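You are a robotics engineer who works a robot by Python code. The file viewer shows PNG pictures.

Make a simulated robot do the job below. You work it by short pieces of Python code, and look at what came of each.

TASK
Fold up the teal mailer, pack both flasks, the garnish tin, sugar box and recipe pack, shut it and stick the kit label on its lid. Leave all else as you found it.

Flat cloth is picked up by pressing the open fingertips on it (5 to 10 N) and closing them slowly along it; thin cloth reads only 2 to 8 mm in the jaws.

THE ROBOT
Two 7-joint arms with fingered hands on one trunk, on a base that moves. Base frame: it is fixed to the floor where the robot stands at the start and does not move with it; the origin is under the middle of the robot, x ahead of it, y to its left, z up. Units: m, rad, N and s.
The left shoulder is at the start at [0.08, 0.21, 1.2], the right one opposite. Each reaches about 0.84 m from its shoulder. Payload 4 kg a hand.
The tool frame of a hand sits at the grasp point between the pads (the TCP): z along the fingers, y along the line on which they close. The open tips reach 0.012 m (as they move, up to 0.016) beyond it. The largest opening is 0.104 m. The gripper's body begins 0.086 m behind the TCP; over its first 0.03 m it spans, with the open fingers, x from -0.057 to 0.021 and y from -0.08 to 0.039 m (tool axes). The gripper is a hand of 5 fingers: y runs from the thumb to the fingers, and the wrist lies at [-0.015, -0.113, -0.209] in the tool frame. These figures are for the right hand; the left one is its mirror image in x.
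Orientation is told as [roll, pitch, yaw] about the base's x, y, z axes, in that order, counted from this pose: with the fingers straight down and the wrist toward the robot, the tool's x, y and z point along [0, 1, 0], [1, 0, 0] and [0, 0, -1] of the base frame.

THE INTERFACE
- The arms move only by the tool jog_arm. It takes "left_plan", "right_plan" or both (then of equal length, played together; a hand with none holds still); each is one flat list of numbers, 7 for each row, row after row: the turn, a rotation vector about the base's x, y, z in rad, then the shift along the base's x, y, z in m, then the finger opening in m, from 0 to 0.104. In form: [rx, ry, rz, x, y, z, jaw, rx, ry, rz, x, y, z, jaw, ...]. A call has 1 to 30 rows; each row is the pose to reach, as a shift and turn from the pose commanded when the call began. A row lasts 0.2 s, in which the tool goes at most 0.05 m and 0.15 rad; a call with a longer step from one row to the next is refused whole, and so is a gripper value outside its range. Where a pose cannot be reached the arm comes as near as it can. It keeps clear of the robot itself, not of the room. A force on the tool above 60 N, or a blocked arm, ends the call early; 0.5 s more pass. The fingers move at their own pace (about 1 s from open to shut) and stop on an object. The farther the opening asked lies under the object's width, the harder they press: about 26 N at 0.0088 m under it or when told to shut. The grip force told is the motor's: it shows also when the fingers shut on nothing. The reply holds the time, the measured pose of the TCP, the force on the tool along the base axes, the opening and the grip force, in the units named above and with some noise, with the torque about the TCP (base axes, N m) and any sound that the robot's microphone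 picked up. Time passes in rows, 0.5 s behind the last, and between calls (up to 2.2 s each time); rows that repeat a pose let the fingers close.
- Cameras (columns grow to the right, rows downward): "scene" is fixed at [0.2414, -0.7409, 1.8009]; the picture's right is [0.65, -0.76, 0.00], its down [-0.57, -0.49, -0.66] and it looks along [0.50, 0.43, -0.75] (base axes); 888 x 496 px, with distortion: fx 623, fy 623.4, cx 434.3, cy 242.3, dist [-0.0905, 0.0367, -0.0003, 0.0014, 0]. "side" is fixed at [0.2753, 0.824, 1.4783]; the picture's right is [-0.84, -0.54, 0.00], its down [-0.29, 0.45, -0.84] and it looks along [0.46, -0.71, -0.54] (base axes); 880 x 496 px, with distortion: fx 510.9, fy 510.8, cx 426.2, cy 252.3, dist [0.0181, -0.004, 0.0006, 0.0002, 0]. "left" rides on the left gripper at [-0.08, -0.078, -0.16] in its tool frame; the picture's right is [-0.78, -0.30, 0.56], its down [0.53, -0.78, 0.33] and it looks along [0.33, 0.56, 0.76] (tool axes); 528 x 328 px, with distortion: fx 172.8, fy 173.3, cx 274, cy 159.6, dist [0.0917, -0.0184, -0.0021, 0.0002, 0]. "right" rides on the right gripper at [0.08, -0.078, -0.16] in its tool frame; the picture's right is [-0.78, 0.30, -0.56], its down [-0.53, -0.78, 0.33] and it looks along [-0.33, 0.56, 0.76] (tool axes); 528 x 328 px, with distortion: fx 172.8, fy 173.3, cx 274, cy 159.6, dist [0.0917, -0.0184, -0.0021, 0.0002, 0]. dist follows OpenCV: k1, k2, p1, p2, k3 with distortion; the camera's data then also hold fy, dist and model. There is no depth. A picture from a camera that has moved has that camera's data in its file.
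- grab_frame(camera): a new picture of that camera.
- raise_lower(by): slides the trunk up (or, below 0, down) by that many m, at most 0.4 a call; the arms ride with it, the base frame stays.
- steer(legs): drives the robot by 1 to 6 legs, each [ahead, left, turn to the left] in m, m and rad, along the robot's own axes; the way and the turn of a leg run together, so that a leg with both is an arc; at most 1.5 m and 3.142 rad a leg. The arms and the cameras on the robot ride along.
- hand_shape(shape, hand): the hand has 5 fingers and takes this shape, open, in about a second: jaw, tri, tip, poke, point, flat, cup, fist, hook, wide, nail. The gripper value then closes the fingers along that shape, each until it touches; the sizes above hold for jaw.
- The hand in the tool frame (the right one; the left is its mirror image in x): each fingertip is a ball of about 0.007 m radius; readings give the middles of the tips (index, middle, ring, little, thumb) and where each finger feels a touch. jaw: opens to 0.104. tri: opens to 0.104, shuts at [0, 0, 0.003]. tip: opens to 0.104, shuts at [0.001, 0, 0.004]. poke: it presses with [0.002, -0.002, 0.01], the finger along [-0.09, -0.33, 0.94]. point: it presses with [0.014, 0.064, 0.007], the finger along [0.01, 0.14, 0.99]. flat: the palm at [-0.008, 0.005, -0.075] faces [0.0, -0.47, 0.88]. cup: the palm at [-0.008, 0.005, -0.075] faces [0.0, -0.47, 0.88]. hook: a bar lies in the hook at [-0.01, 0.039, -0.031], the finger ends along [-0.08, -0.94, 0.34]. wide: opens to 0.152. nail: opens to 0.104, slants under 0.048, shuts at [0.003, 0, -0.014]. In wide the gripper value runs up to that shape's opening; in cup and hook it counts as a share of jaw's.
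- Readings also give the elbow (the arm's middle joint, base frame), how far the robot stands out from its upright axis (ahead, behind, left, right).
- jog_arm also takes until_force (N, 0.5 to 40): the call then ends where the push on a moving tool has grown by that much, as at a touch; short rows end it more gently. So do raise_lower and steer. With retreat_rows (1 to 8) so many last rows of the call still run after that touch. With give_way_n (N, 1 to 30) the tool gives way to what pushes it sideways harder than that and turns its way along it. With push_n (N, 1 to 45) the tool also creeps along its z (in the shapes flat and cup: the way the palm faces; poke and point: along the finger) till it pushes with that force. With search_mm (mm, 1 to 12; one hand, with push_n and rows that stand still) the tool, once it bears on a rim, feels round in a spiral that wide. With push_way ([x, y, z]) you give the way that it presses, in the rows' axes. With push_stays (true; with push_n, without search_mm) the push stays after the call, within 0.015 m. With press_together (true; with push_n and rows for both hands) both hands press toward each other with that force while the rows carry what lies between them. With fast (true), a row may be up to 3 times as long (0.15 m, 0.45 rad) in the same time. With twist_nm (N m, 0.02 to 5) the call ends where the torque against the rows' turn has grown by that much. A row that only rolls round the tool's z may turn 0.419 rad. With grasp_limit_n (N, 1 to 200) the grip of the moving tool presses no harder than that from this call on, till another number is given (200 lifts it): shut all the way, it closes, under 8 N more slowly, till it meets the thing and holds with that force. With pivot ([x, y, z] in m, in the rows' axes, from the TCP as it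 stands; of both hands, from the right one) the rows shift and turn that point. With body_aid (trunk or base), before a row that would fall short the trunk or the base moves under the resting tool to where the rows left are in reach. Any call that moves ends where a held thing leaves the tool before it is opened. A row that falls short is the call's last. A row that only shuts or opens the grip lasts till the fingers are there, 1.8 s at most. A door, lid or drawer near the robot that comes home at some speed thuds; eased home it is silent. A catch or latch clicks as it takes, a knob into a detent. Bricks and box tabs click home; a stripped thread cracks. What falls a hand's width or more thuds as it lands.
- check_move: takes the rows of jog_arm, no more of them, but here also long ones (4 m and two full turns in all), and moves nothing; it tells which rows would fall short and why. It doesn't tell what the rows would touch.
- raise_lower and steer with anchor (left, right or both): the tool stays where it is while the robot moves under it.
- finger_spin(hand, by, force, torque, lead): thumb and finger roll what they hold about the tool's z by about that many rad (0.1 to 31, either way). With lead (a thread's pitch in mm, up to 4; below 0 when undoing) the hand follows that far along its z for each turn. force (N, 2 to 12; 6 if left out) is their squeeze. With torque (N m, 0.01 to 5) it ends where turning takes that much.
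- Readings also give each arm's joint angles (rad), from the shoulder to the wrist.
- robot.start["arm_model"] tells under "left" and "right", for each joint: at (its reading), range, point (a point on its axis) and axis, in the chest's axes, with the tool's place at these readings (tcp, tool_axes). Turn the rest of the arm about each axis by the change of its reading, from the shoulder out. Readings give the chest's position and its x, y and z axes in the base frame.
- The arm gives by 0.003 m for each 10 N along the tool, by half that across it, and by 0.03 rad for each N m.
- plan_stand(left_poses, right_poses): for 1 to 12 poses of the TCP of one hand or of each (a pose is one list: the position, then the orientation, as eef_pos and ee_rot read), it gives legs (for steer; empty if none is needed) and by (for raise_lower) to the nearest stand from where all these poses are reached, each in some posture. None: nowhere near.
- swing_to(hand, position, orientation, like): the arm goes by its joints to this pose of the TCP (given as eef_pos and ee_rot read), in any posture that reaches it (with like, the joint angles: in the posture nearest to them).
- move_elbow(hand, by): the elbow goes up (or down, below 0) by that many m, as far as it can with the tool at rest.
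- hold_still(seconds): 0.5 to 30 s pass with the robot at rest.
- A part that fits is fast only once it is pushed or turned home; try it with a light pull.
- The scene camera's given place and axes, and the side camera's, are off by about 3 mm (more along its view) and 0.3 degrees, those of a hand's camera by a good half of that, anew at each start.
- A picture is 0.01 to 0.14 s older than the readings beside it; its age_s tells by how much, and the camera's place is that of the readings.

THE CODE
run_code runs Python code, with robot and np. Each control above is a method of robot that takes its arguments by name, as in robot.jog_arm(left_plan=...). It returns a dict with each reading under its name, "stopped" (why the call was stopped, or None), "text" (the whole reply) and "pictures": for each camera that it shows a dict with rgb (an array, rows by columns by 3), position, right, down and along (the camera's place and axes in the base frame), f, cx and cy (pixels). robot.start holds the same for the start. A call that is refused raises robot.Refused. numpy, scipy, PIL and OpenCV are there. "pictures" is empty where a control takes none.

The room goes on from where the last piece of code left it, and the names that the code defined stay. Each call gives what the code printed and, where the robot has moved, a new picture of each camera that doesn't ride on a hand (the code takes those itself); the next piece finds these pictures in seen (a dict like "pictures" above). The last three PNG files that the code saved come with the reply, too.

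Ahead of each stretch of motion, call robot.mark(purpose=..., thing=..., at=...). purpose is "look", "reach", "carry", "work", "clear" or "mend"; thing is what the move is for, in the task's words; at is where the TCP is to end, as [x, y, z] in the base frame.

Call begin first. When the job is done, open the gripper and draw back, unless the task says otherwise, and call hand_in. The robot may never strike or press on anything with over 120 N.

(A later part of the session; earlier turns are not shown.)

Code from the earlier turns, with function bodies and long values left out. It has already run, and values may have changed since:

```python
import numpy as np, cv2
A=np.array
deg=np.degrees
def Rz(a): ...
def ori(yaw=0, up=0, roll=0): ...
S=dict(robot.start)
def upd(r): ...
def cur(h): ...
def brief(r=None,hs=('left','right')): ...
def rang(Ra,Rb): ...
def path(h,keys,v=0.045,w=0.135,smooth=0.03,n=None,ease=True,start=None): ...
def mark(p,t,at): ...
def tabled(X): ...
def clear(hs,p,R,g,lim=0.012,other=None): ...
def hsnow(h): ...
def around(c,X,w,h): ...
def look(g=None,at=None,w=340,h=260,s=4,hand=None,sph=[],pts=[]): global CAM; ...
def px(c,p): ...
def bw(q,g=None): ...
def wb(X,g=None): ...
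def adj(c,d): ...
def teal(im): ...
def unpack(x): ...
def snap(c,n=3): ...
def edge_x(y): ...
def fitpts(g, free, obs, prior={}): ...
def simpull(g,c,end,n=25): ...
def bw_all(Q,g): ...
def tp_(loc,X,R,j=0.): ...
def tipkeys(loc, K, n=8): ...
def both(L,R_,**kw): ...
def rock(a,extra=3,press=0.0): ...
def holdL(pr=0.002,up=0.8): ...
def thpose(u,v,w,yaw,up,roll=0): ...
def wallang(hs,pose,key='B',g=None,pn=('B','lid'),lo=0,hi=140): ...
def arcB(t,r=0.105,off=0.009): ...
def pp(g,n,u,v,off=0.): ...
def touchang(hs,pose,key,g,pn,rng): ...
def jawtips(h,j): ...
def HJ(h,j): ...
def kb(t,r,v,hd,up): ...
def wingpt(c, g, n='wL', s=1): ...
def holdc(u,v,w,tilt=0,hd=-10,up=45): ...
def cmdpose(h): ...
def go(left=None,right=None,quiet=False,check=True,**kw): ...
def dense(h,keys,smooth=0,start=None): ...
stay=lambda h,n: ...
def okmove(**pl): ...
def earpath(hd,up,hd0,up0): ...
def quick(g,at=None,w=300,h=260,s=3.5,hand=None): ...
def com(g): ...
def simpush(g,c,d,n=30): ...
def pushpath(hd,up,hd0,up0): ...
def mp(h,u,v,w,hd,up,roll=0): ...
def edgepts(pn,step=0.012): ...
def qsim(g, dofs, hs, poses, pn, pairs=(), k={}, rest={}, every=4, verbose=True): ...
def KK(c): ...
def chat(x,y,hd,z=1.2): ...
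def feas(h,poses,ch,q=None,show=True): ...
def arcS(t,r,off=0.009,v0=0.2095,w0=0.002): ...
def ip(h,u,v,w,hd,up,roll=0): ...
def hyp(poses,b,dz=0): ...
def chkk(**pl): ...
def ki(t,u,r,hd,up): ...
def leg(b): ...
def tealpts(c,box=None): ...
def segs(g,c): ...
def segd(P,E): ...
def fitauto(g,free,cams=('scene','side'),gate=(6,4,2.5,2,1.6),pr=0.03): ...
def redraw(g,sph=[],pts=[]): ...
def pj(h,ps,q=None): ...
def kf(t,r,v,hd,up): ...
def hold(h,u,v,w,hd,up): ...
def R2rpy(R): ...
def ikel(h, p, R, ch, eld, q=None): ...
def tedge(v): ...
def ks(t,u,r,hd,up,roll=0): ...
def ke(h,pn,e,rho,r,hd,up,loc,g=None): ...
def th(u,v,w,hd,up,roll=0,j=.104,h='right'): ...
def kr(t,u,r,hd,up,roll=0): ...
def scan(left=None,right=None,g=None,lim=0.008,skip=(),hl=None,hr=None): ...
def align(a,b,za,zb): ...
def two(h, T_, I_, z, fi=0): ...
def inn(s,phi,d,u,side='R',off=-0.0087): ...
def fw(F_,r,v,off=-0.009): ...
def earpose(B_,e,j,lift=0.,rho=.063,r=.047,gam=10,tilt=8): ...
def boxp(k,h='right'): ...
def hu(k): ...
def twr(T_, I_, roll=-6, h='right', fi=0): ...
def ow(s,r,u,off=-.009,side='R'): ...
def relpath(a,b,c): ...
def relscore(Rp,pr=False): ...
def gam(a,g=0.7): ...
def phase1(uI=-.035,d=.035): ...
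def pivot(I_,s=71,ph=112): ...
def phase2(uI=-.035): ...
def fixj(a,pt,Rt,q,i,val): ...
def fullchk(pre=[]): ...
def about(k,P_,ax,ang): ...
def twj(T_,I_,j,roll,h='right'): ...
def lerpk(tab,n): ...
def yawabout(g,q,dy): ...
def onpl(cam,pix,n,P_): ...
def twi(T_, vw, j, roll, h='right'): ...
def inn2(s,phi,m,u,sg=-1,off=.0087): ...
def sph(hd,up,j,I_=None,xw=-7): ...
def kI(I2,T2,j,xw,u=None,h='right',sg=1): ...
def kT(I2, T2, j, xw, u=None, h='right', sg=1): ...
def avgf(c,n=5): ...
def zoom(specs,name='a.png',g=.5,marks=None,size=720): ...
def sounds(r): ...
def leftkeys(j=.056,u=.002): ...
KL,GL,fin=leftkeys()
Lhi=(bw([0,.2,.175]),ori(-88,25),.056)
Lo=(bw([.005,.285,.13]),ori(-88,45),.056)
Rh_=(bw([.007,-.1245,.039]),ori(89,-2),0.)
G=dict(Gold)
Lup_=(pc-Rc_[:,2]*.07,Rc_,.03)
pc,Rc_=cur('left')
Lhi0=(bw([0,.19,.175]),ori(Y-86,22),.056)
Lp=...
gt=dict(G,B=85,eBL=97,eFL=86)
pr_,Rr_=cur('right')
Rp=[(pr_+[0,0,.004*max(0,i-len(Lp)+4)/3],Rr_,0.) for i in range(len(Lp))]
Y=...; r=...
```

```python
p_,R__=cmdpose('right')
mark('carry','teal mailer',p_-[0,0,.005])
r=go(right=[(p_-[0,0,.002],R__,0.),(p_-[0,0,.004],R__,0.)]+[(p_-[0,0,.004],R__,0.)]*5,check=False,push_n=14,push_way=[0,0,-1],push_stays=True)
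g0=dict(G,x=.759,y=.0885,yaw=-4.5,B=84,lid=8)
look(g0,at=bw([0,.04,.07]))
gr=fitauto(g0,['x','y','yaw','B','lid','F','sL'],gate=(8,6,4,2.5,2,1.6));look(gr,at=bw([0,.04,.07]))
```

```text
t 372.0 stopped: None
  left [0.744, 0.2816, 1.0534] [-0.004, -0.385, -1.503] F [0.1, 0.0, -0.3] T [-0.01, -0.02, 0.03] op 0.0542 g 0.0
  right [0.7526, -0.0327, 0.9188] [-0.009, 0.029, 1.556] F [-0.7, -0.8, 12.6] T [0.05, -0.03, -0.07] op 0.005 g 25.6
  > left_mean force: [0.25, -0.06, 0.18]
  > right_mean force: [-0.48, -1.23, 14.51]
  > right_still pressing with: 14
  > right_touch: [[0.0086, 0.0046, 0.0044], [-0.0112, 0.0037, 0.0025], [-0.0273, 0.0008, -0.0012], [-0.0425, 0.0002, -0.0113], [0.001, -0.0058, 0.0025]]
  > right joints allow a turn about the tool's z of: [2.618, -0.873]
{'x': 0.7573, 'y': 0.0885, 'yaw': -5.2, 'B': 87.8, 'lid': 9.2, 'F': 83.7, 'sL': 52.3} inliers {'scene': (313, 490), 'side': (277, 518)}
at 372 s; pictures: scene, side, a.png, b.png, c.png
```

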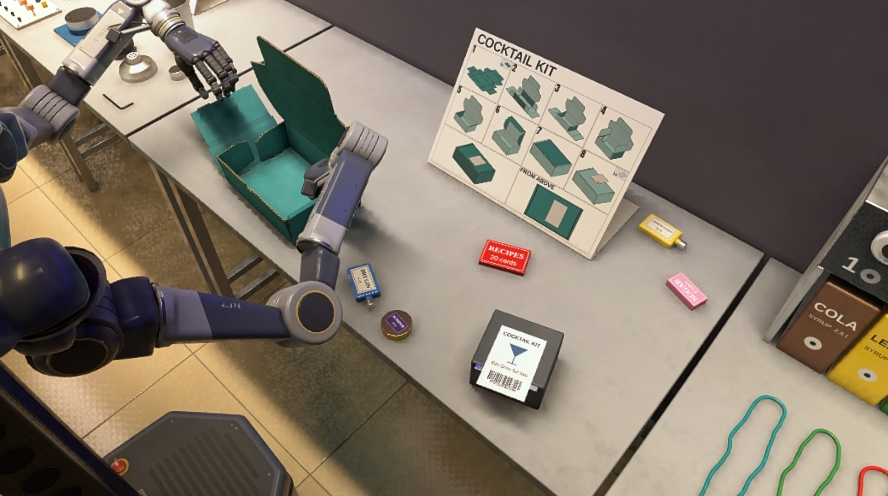

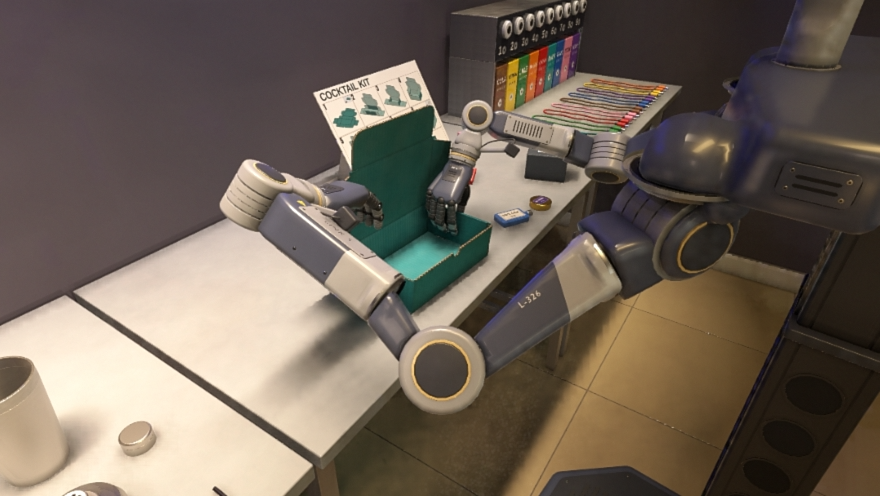

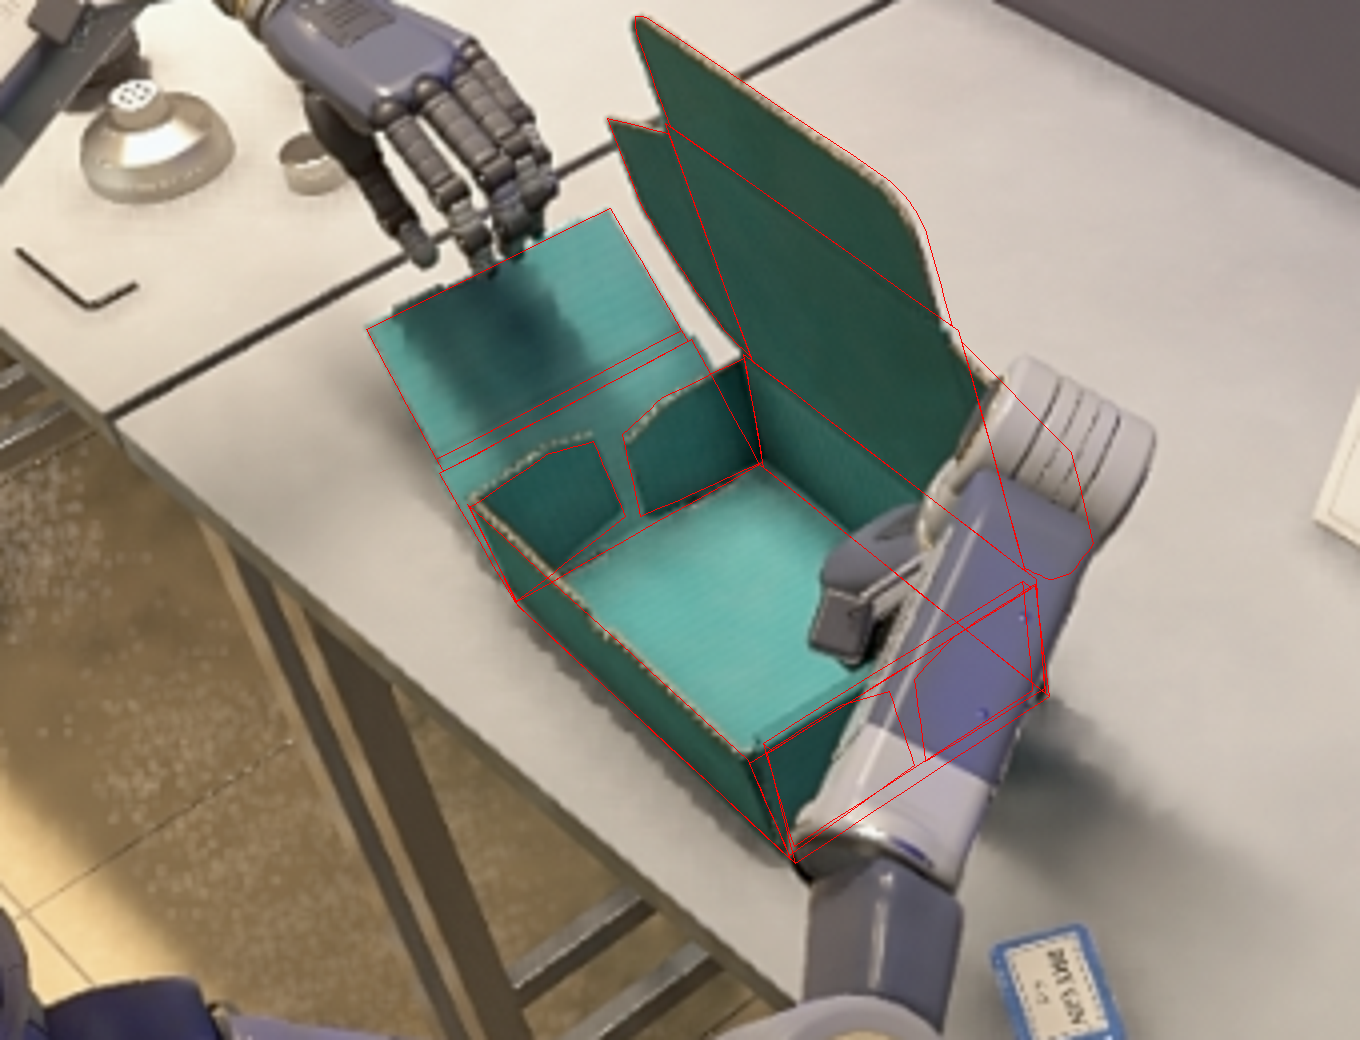

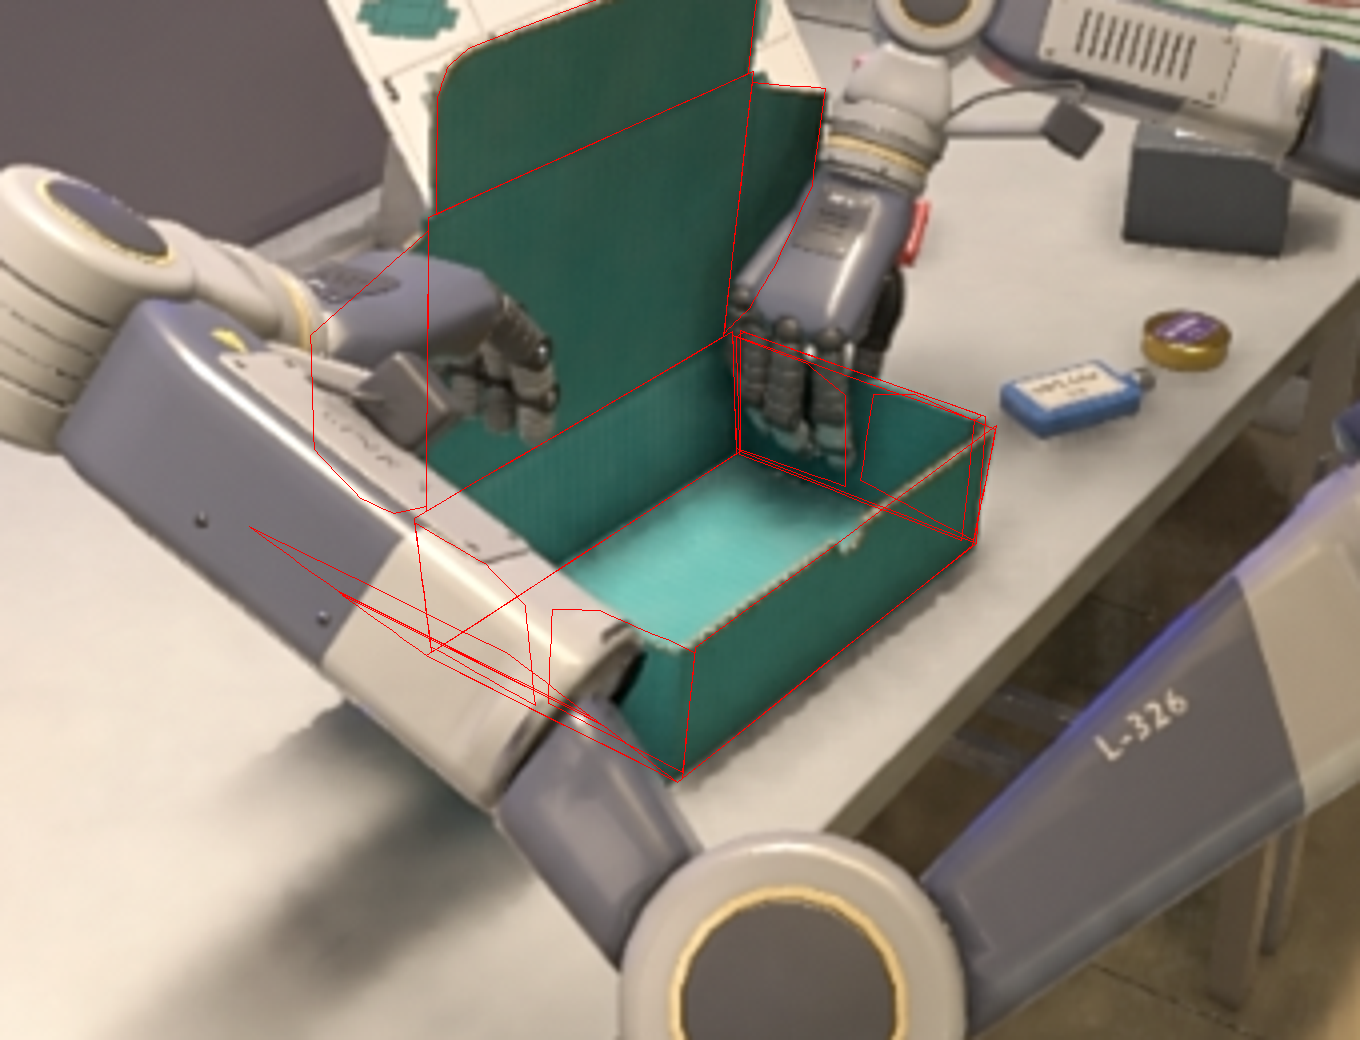

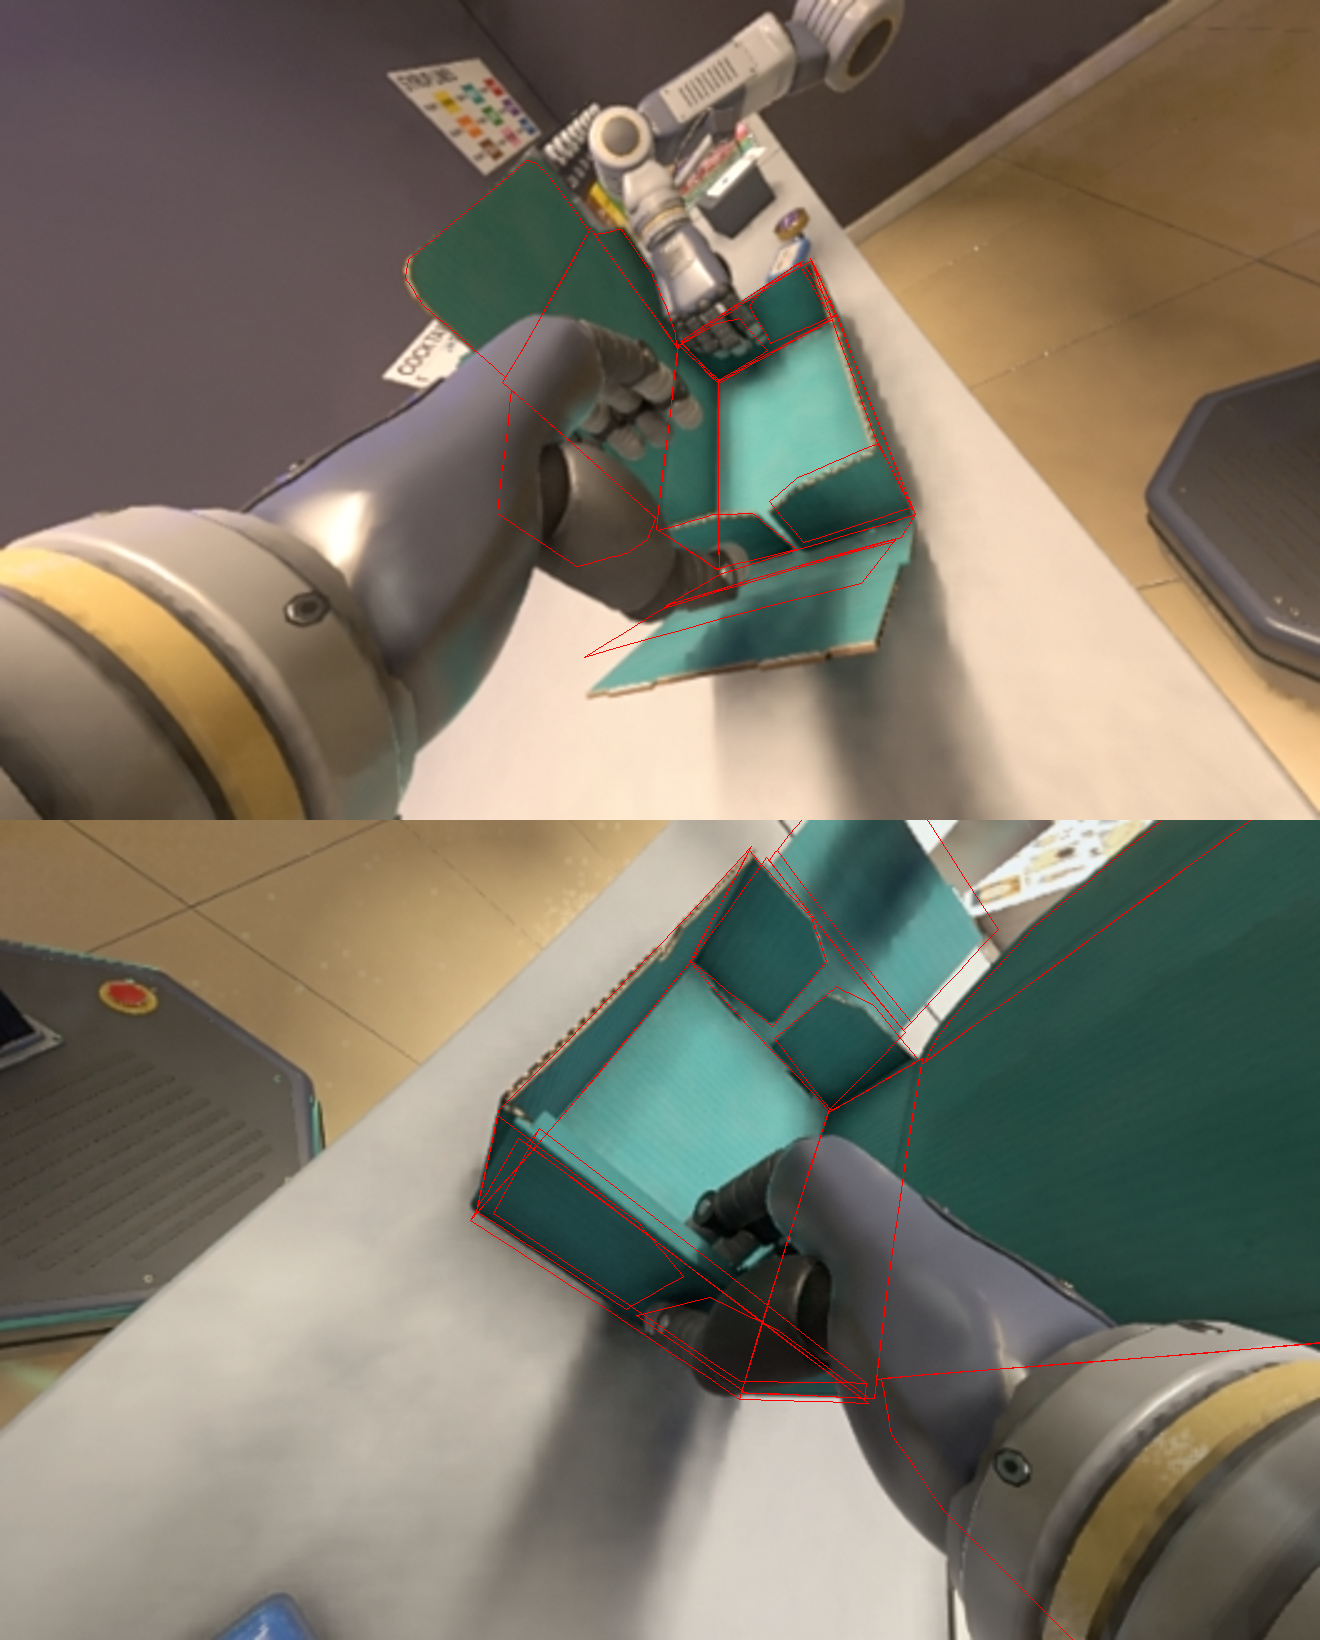

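```python
G.update({k:gr[k] for k in('x','y','yaw','B','lid','F')});G.update(x=G['x']+.0005,y=G['y']+.0012,yaw=-4.9,sL=48,eBL=88,eFL=85);Y=G['yaw']
KL,GL,fin=leftkeys()
Lo=(bw([.005,.285,.135]),ori(Y-87,44),.056)
Lp=path('left',[(bw([.003,.25,.172]),ori(Y-87,33),.056),Lo,KL[0]],v=.035,w=.1);Lp=[(k[0],k[1],.056) for k in Lp]
print(len(Lp),okmove(left=Lp));ok=scan(left=Lp,g=G,lim=.007)
p_,R__=cur('right');p_=bw([wb(p_)[0],-.1245,.038])
Rp=[(p_,R__,.022)]*len(Lp)
if ok:
    mark('reach','teal mailer, left side wall',KL[0][0])
    r=go(left=Lp,right=Rp);print(S['left_elbow'],S['left_joint angles'])
    g0=dict(G,B=84)
    look(g0,at=bw([0,.04,.07]))
    gr=fitauto(g0,['x','y','yaw','B','lid','F','sL'],gate=(8,6,4,2.5,2,1.6));redraw(gr)
```

```text
7 (False, 'left hand would fall short: row 4, 5, 6, 7 (row 4: joint 6 at its end (1 is at the shoulder); short by 0.008 m and 0.035 rad; the last pose is in reac')
(5, 'left', 'iL-idxT:6')
at 372 s; pictures: scene, side
```

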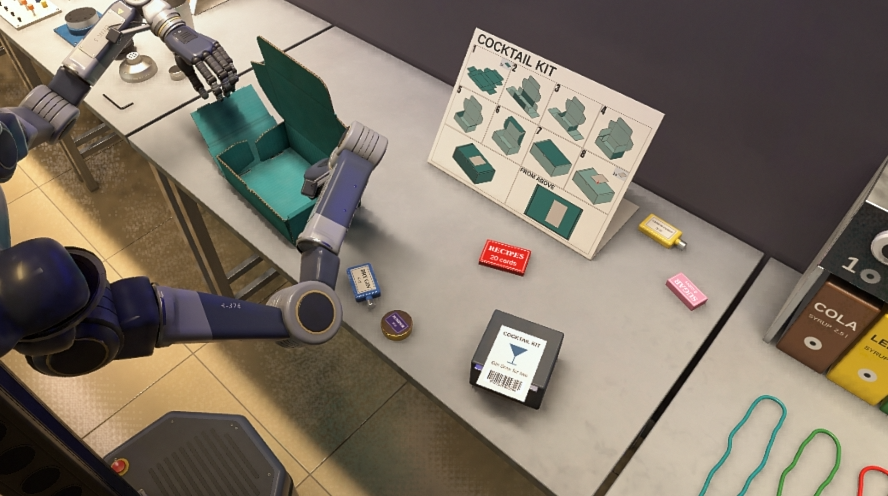

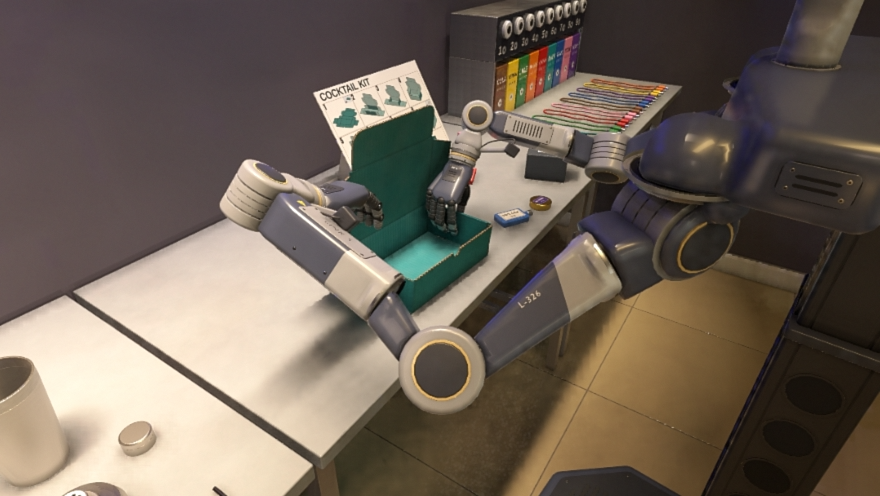

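```python
def leftkeys(j=.056,u=.002,h0=-60):
    t=jawtips('left',j);D=np.linalg.norm(t[0]-t[4]);K_=[];Gs=[]
    for (s,ph,m,up,off),hd in zip(((48,0,.066,50,.024),(48,0,.066,51,.011),(58,3,.065,52,.01),(68,6,.063,53,.01),(78,9,.061,54,.01),(88,13,.059,54,.01),(90,26,.057,53,.01),(90,40,.056,52,.01)),np.interp(range(8),[0,1,4,7],[h0,h0,h0-8,-82])):
        I_=inn2(s,ph,m,u,1,off);R__=ori(Y+hd,up);R__=twj(I_-D*(Rz(-Y)@R__[:,1]),I_,j,-2,'left');K_.append(R__);Gs.append(dict(sL=s,iL=ph))
    for ph,m in ((53,.055),(65,.055),(77,.055),(89,.056),(99,.057),(108,.0585),(117,.060)):
        I_=inn2(90,ph,m,u,1,.0095);vt=.1360;K_.append(twj([u+.002,vt,I_[2]-np.sqrt(D*D-(vt-I_[1])**2-.002**2)],I_,j,-2,'left'));Gs.append(dict(sL=90,iL=ph))
    fin=(bw([u+.005,.1245,.036]),ori(Y-89,-1),0.)
    return K_,Gs,fin
for h0 in (-70,-62,-55):
    KL,GL,fin=leftkeys(h0=h0)
    Lp=path('left',[(bw([.0,.245,.172]),ori(Y+(h0-86)/2,32),.056),(bw([-.008,.282,.135]),ori(Y+h0-3,42),.056),KL[0]],v=.035,w=.11);Lp=[(k[0],k[1],.056) for k in Lp]
    print(h0,hu(KL[0]),len(Lp),chkk(left=Lp+KL[1:]+path('left',[fin],start=KL[-1],n=3))[:200]);scan(left=Lp,g=G,lim=.007)
    print([round(float(rang(x[1],y[1])),2) for x,y in zip(KL,KL[1:])])
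```

```text
-70 {'hd': -63, 'up': 51, 'xw': 2, 'j': 0.056} 7 every row is in reach
[0.02, 0.05, 0.04, 0.05, 0.02, 0.03, 0.04, 0.19, 0.15, 0.13, 0.12, 0.07, 0.04, 0.02]
-62 {'hd': -55, 'up': 51, 'xw': 2, 'j': 0.056} 8 every row is in reach
[0.02, 0.05, 0.04, 0.05, 0.07, 0.07, 0.08, 0.19, 0.15, 0.13, 0.12, 0.07, 0.04, 0.02]
-55 {'hd': -48, 'up': 51, 'xw': 2, 'j': 0.056} 9 every row is in reach
[0.02, 0.05, 0.04, 0.05, 0.11, 0.11, 0.12, 0.19, 0.15, 0.13, 0.12, 0.07, 0.04, 0.02]
at 372 s; pictures: scene, side
```

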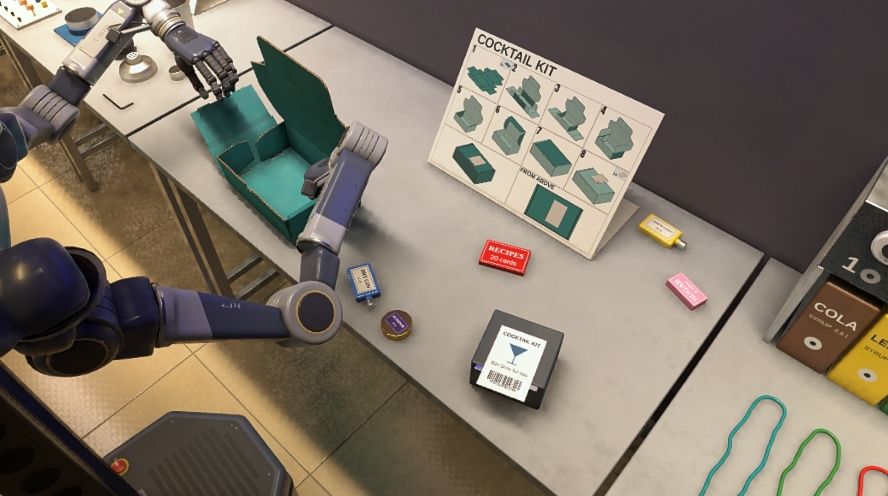

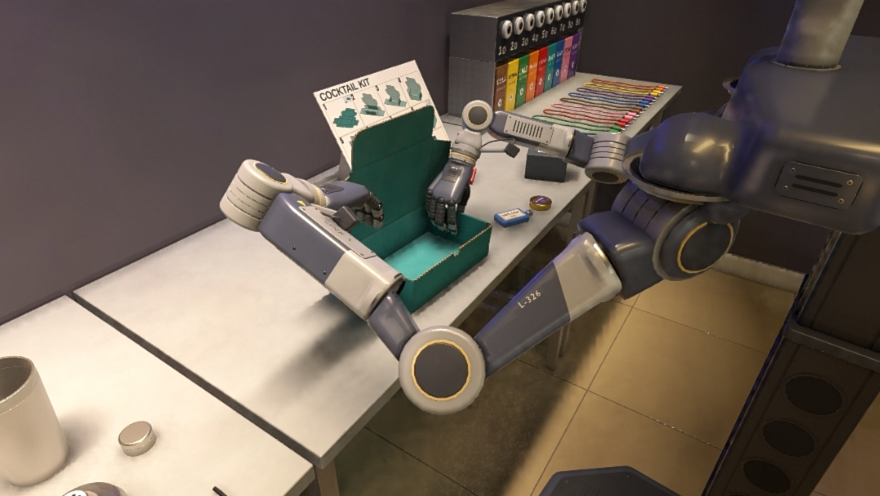

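```python
h0=-68;KL,GL,fin=leftkeys(h0=h0)
Lp=path('left',[(bw([.0,.245,.172]),ori(Y+(h0-86)/2,32),.056),(bw([-.008,.282,.135]),ori(Y+h0-3,42),.056),KL[0]],v=.033,w=.1);Lp=[(k[0],k[1],.056) for k in Lp]
ok=scan(left=Lp,g=G,lim=.006)
p_,R__=cur('right');p_=bw([wb(p_)[0],-.1245,.038])
if ok:
    mark('reach','teal mailer, left side wall',KL[0][0])
    r=go(left=Lp,right=[(p_,R__,.024)]*len(Lp));print(S['left_elbow'],S['left_joint angles'])
    g0=dict(G,B=84)
    look(g0,at=bw([0,.04,.07]))
    gr=fitauto(g0,['x','y','yaw','B','lid','F','sL'],gate=(8,6,4,2.5,2,1.6));look(gr,at=bw([0,.04,.07]))
```

```text
(5, 'left', 'iL-idxT:5')
at 372 s; pictures: none, as the robot has not moved
```

```python
Lp=path('left',[(bw([.0,.248,.172]),ori(Y+(h0-86)/2,32),.056),(bw([-.009,.291,.128]),ori(Y+h0-2,43),.056),KL[0]],v=.033,w=.1,smooth=.015);Lp=[(k[0],k[1],.056) for k in Lp]
ok=scan(left=Lp,g=G,lim=.005)
if ok:
    mark('reach','teal mailer, left side wall',KL[0][0])
    r=go(left=Lp,right=[(p_,R__,.024)]*len(Lp));print(S['left_elbow'],S['left_joint angles'])
    g0=dict(G,B=84)
    look(g0,at=bw([0,.04,.07]))
    gr=fitauto(g0,['x','y','yaw','B','lid','F','sL'],gate=(8,6,4,2.5,2,1.6));look(gr,at=bw([0,.04,.07]))
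```

```text
t 374.1 stopped: None
  left [0.7762, 0.3572, 0.9472] [0.053, -0.892, -1.142] F [0.7, 0.4, 0.4] T [0.05, 0.0, 0.0] op 0.0546 g 0.2
  right [0.7529, -0.0349, 0.9155] [-0.005, 0.035, 1.558] F [0.2, 0.0, -0.1] T [0.01, 0.0, 0.02] op 0.0254 g 0.1
  > left joints allow a turn about the tool's z of: [4.538, -1.222]
  > right joints allow a turn about the tool's z of: [2.618, -0.873]
[0.4101, 0.4327, 0.9822] [1.117, 0.796, -0.661, 0.878, -1.147, 1.602, 1.518]
{'x': 0.7575, 'y': 0.0898, 'yaw': -5.6, 'B': 87.4, 'lid': 11.4, 'F': 83.2, 'sL': 51.2} inliers {'scene': (378, 495), 'side': (394, 560)}
at 374 s; pictures: scene, side, a.png, b.png, c.png
```

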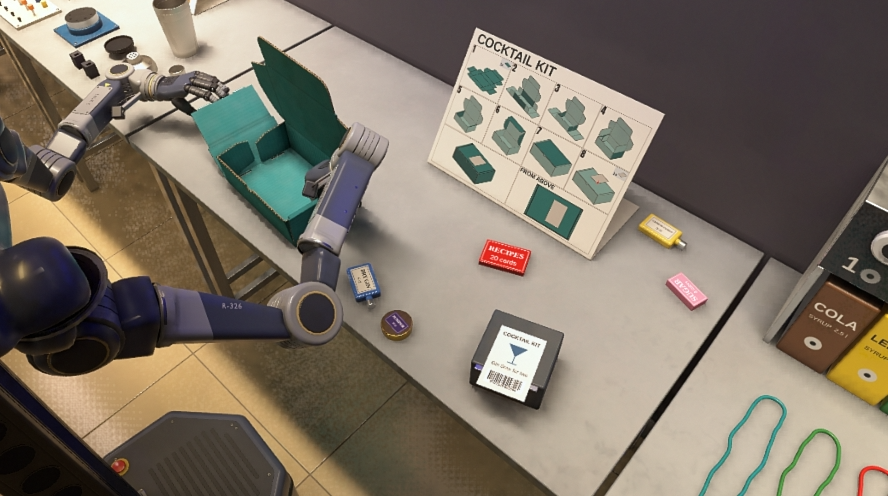

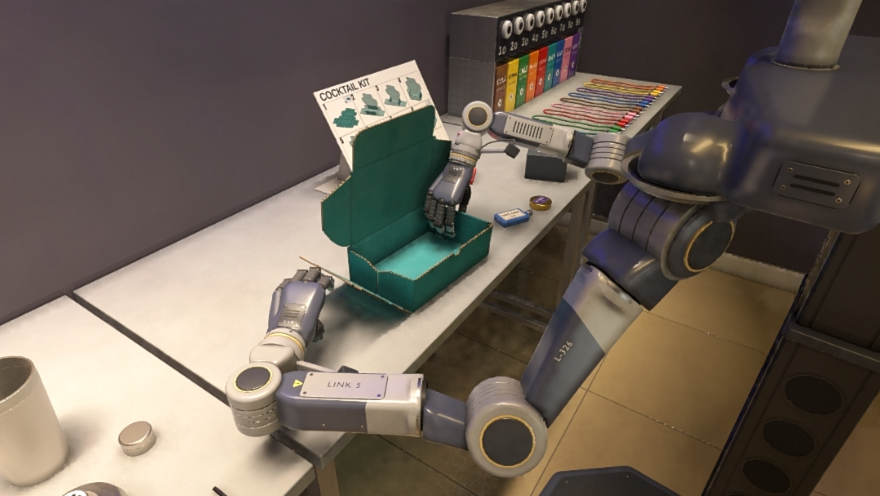

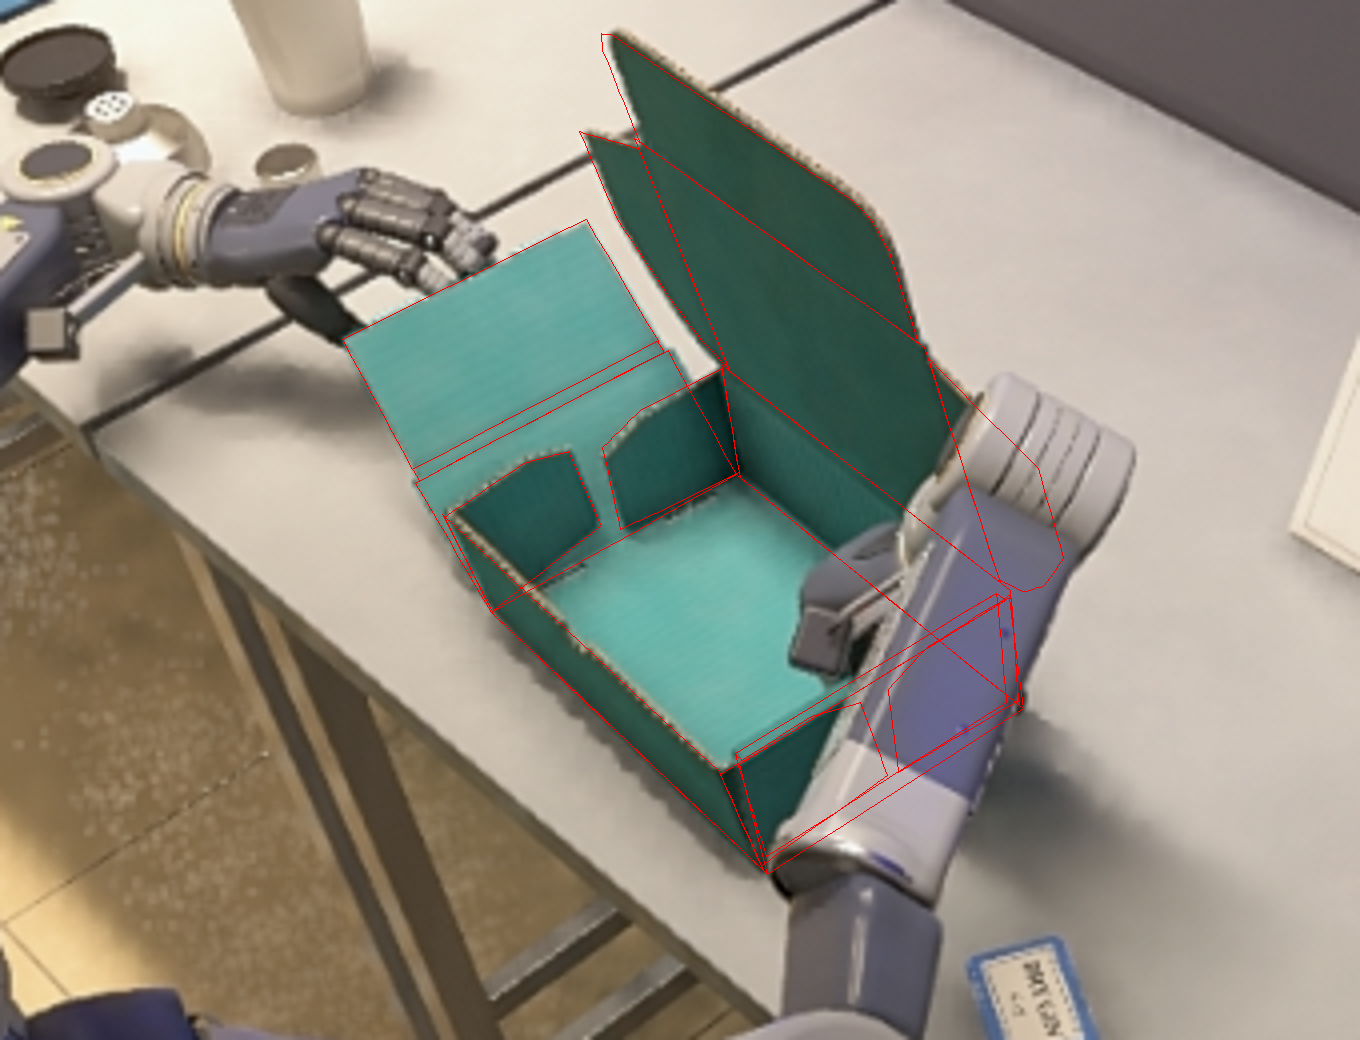

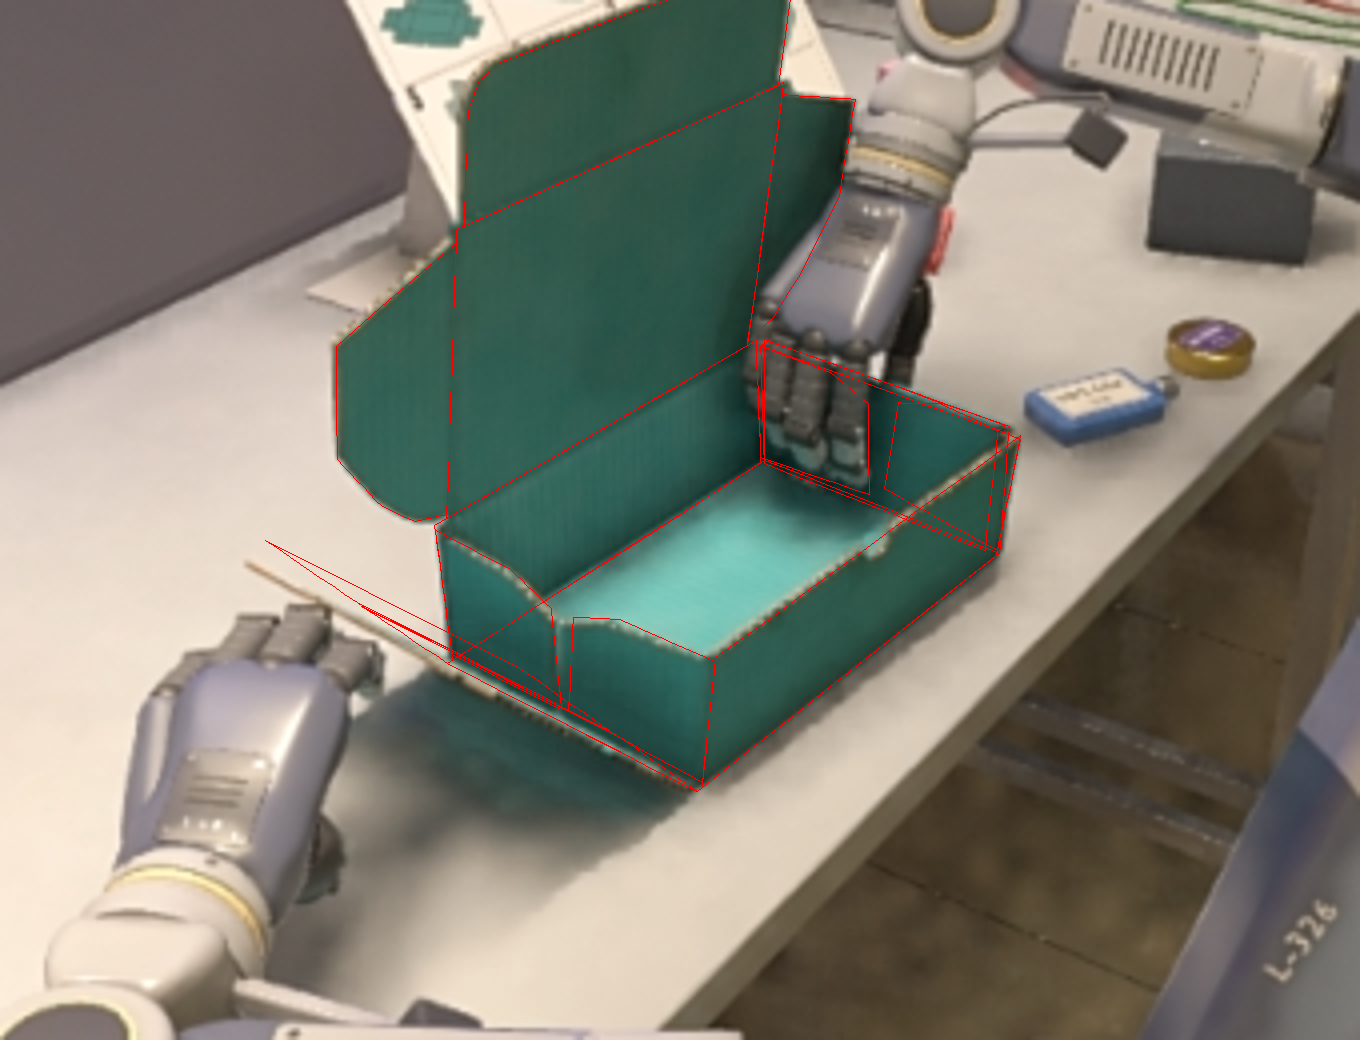

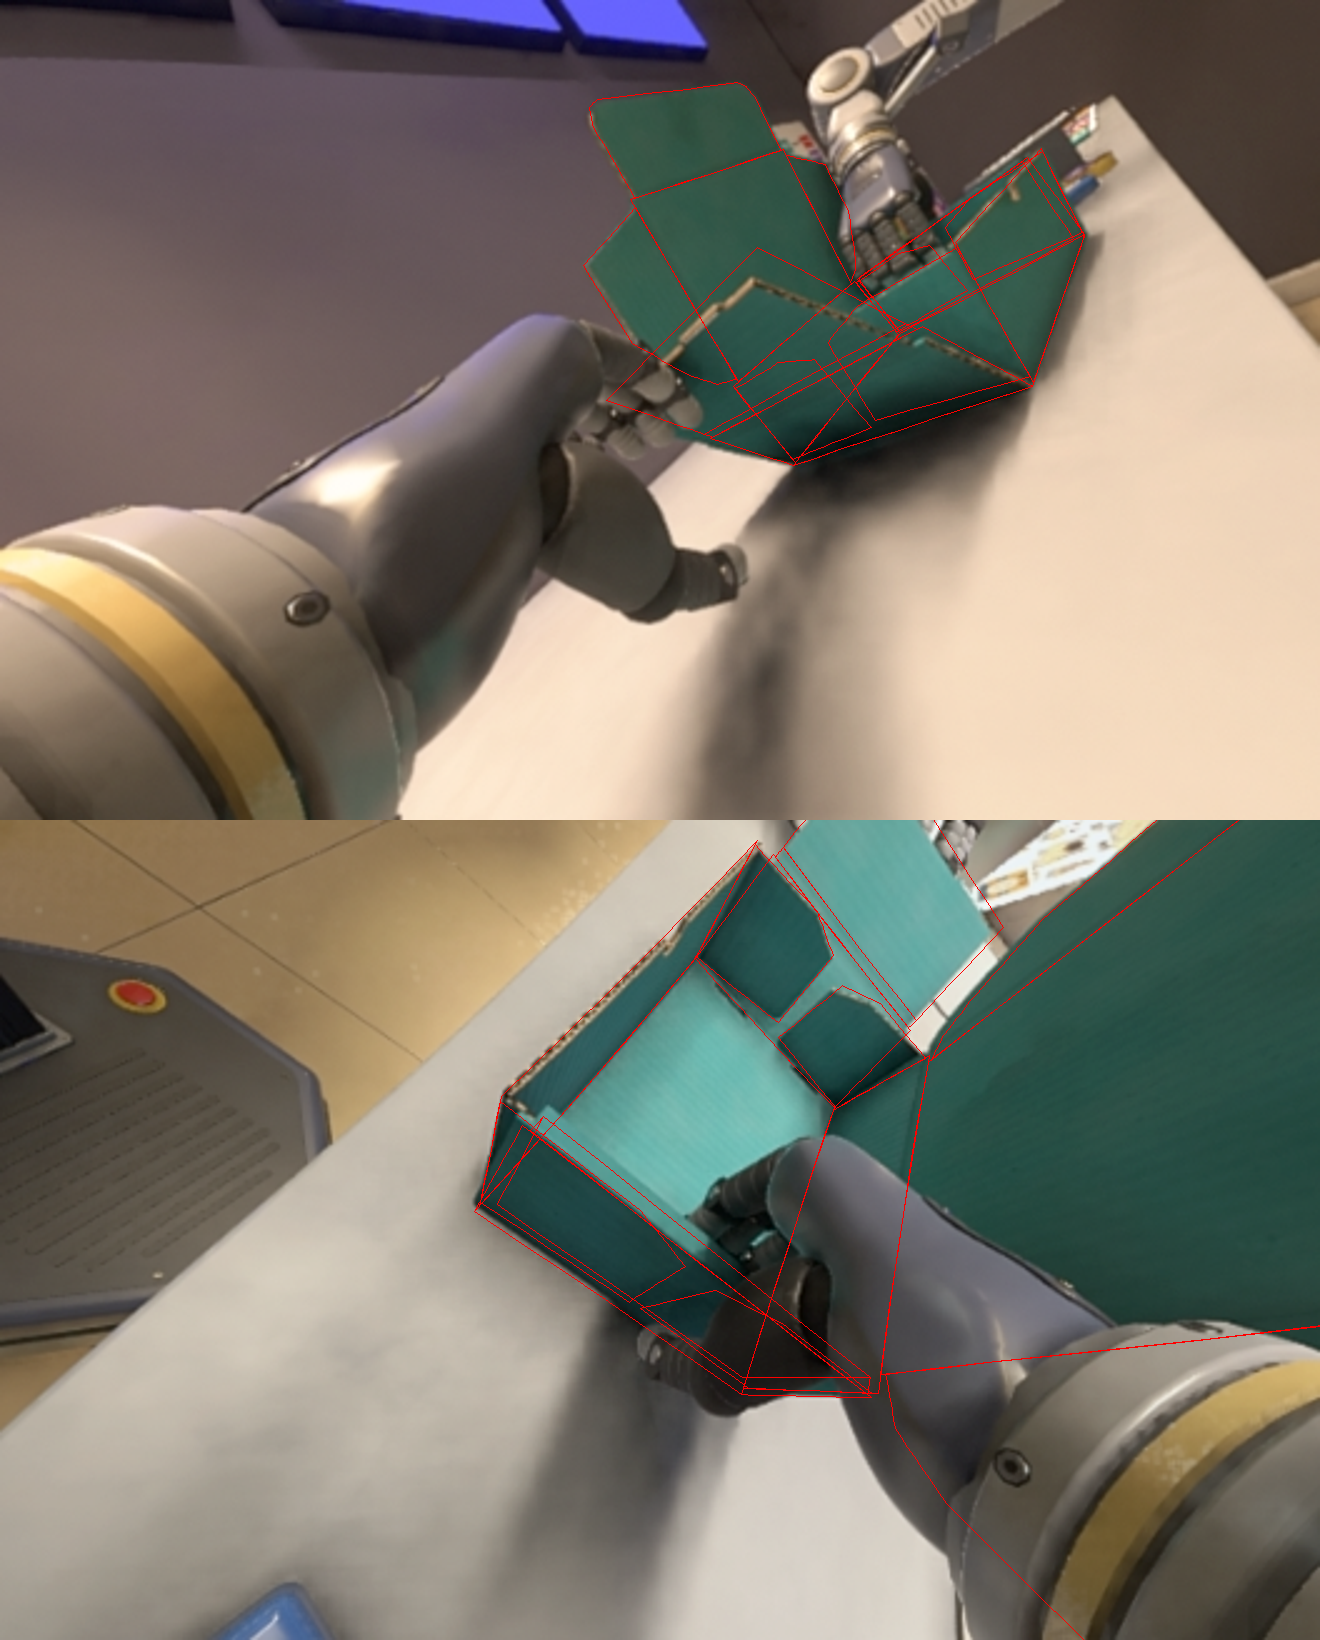

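```python
G.update(x=.758,y=.0898,yaw=-5.2,B=87.5,lid=10.8,F=83.2,sL=46);Y=G['yaw']
p_,R__=cmdpose('right');vax=Rz(Y)@A([0,1.,0]);k0=(p_,R__,0.)
Rr_=[about(k0,p_+[0,0,-.002],vax,t) for t in (0,0,0,3,7,11,14,15,15,15)]
print(okmove(right=Rr_),clear(HJ('right',.005),Rr_[-1][0],Rr_[-1][1],dict(G,lid=2,wR=-8),.01))
mark('work','teal mailer, lid',p_)
r=go(right=[k0],check=False,quiet=True)
r=go(right=Rr_,check=False,push_n=14,push_way=[0,0,-1],push_stays=True)
g0=dict(G,lid=3,wR=-6)
look(g0,at=bw([0,.04,.07]))
gr=fitauto(g0,['x','y','yaw','B','lid','F','wR'],gate=(8,6,4,2.5,2,1.6));redraw(gr)
print(np.round(wb(pp(gr,'wL',.23,.186),gr),4))
```

```text
(True, 'every row is in reach') lid-palm:-0 eFR-idxT:4 eBR-midT:2 wR-flange:-11 sR-thT:-2 bR-thP:8 iR-idxT:-3
t 377.8 stopped: None
  left [0.7745, 0.3559, 0.9487] [0.054, -0.894, -1.139] F [0.1, 0.2, 0.1] T [0.02, -0.02, -0.02] op 0.0546 g 0.0
  right [0.7539, -0.034, 0.9128] [0.248, 0.007, 1.557] F [-1.9, -1.6, 14.8] T [0.0, -0.18, 0.11] op 0.002 g 26.1
  > left_mean force: [0.25, -0.05, 0.15]
  > right_mean force: [-1.22, -1.6, 13.29]
  > right_still pressing with: 14
  > right_touch: [[0.0067, 0.0039, 0.0044], [-0.0104, 0.0009, 0.0029], [-0.0272, -0.0014, -0.0001], -, [0.0012, -0.0059, 0.0015]]
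  > right joints allow a turn about the tool's z of: [3.142, -0.175]
{'x': 0.7666, 'y': 0.0911, 'yaw': -10.4, 'B': 88.2, 'lid': 4.9, 'F': 82.7, 'wR': -27.4} inliers {'scene': (255, 473), 'side': (296, 577)}
[0.079  0.186  0.1494]
at 378 s; pictures: scene, side, c.png, a.png, b.png
```

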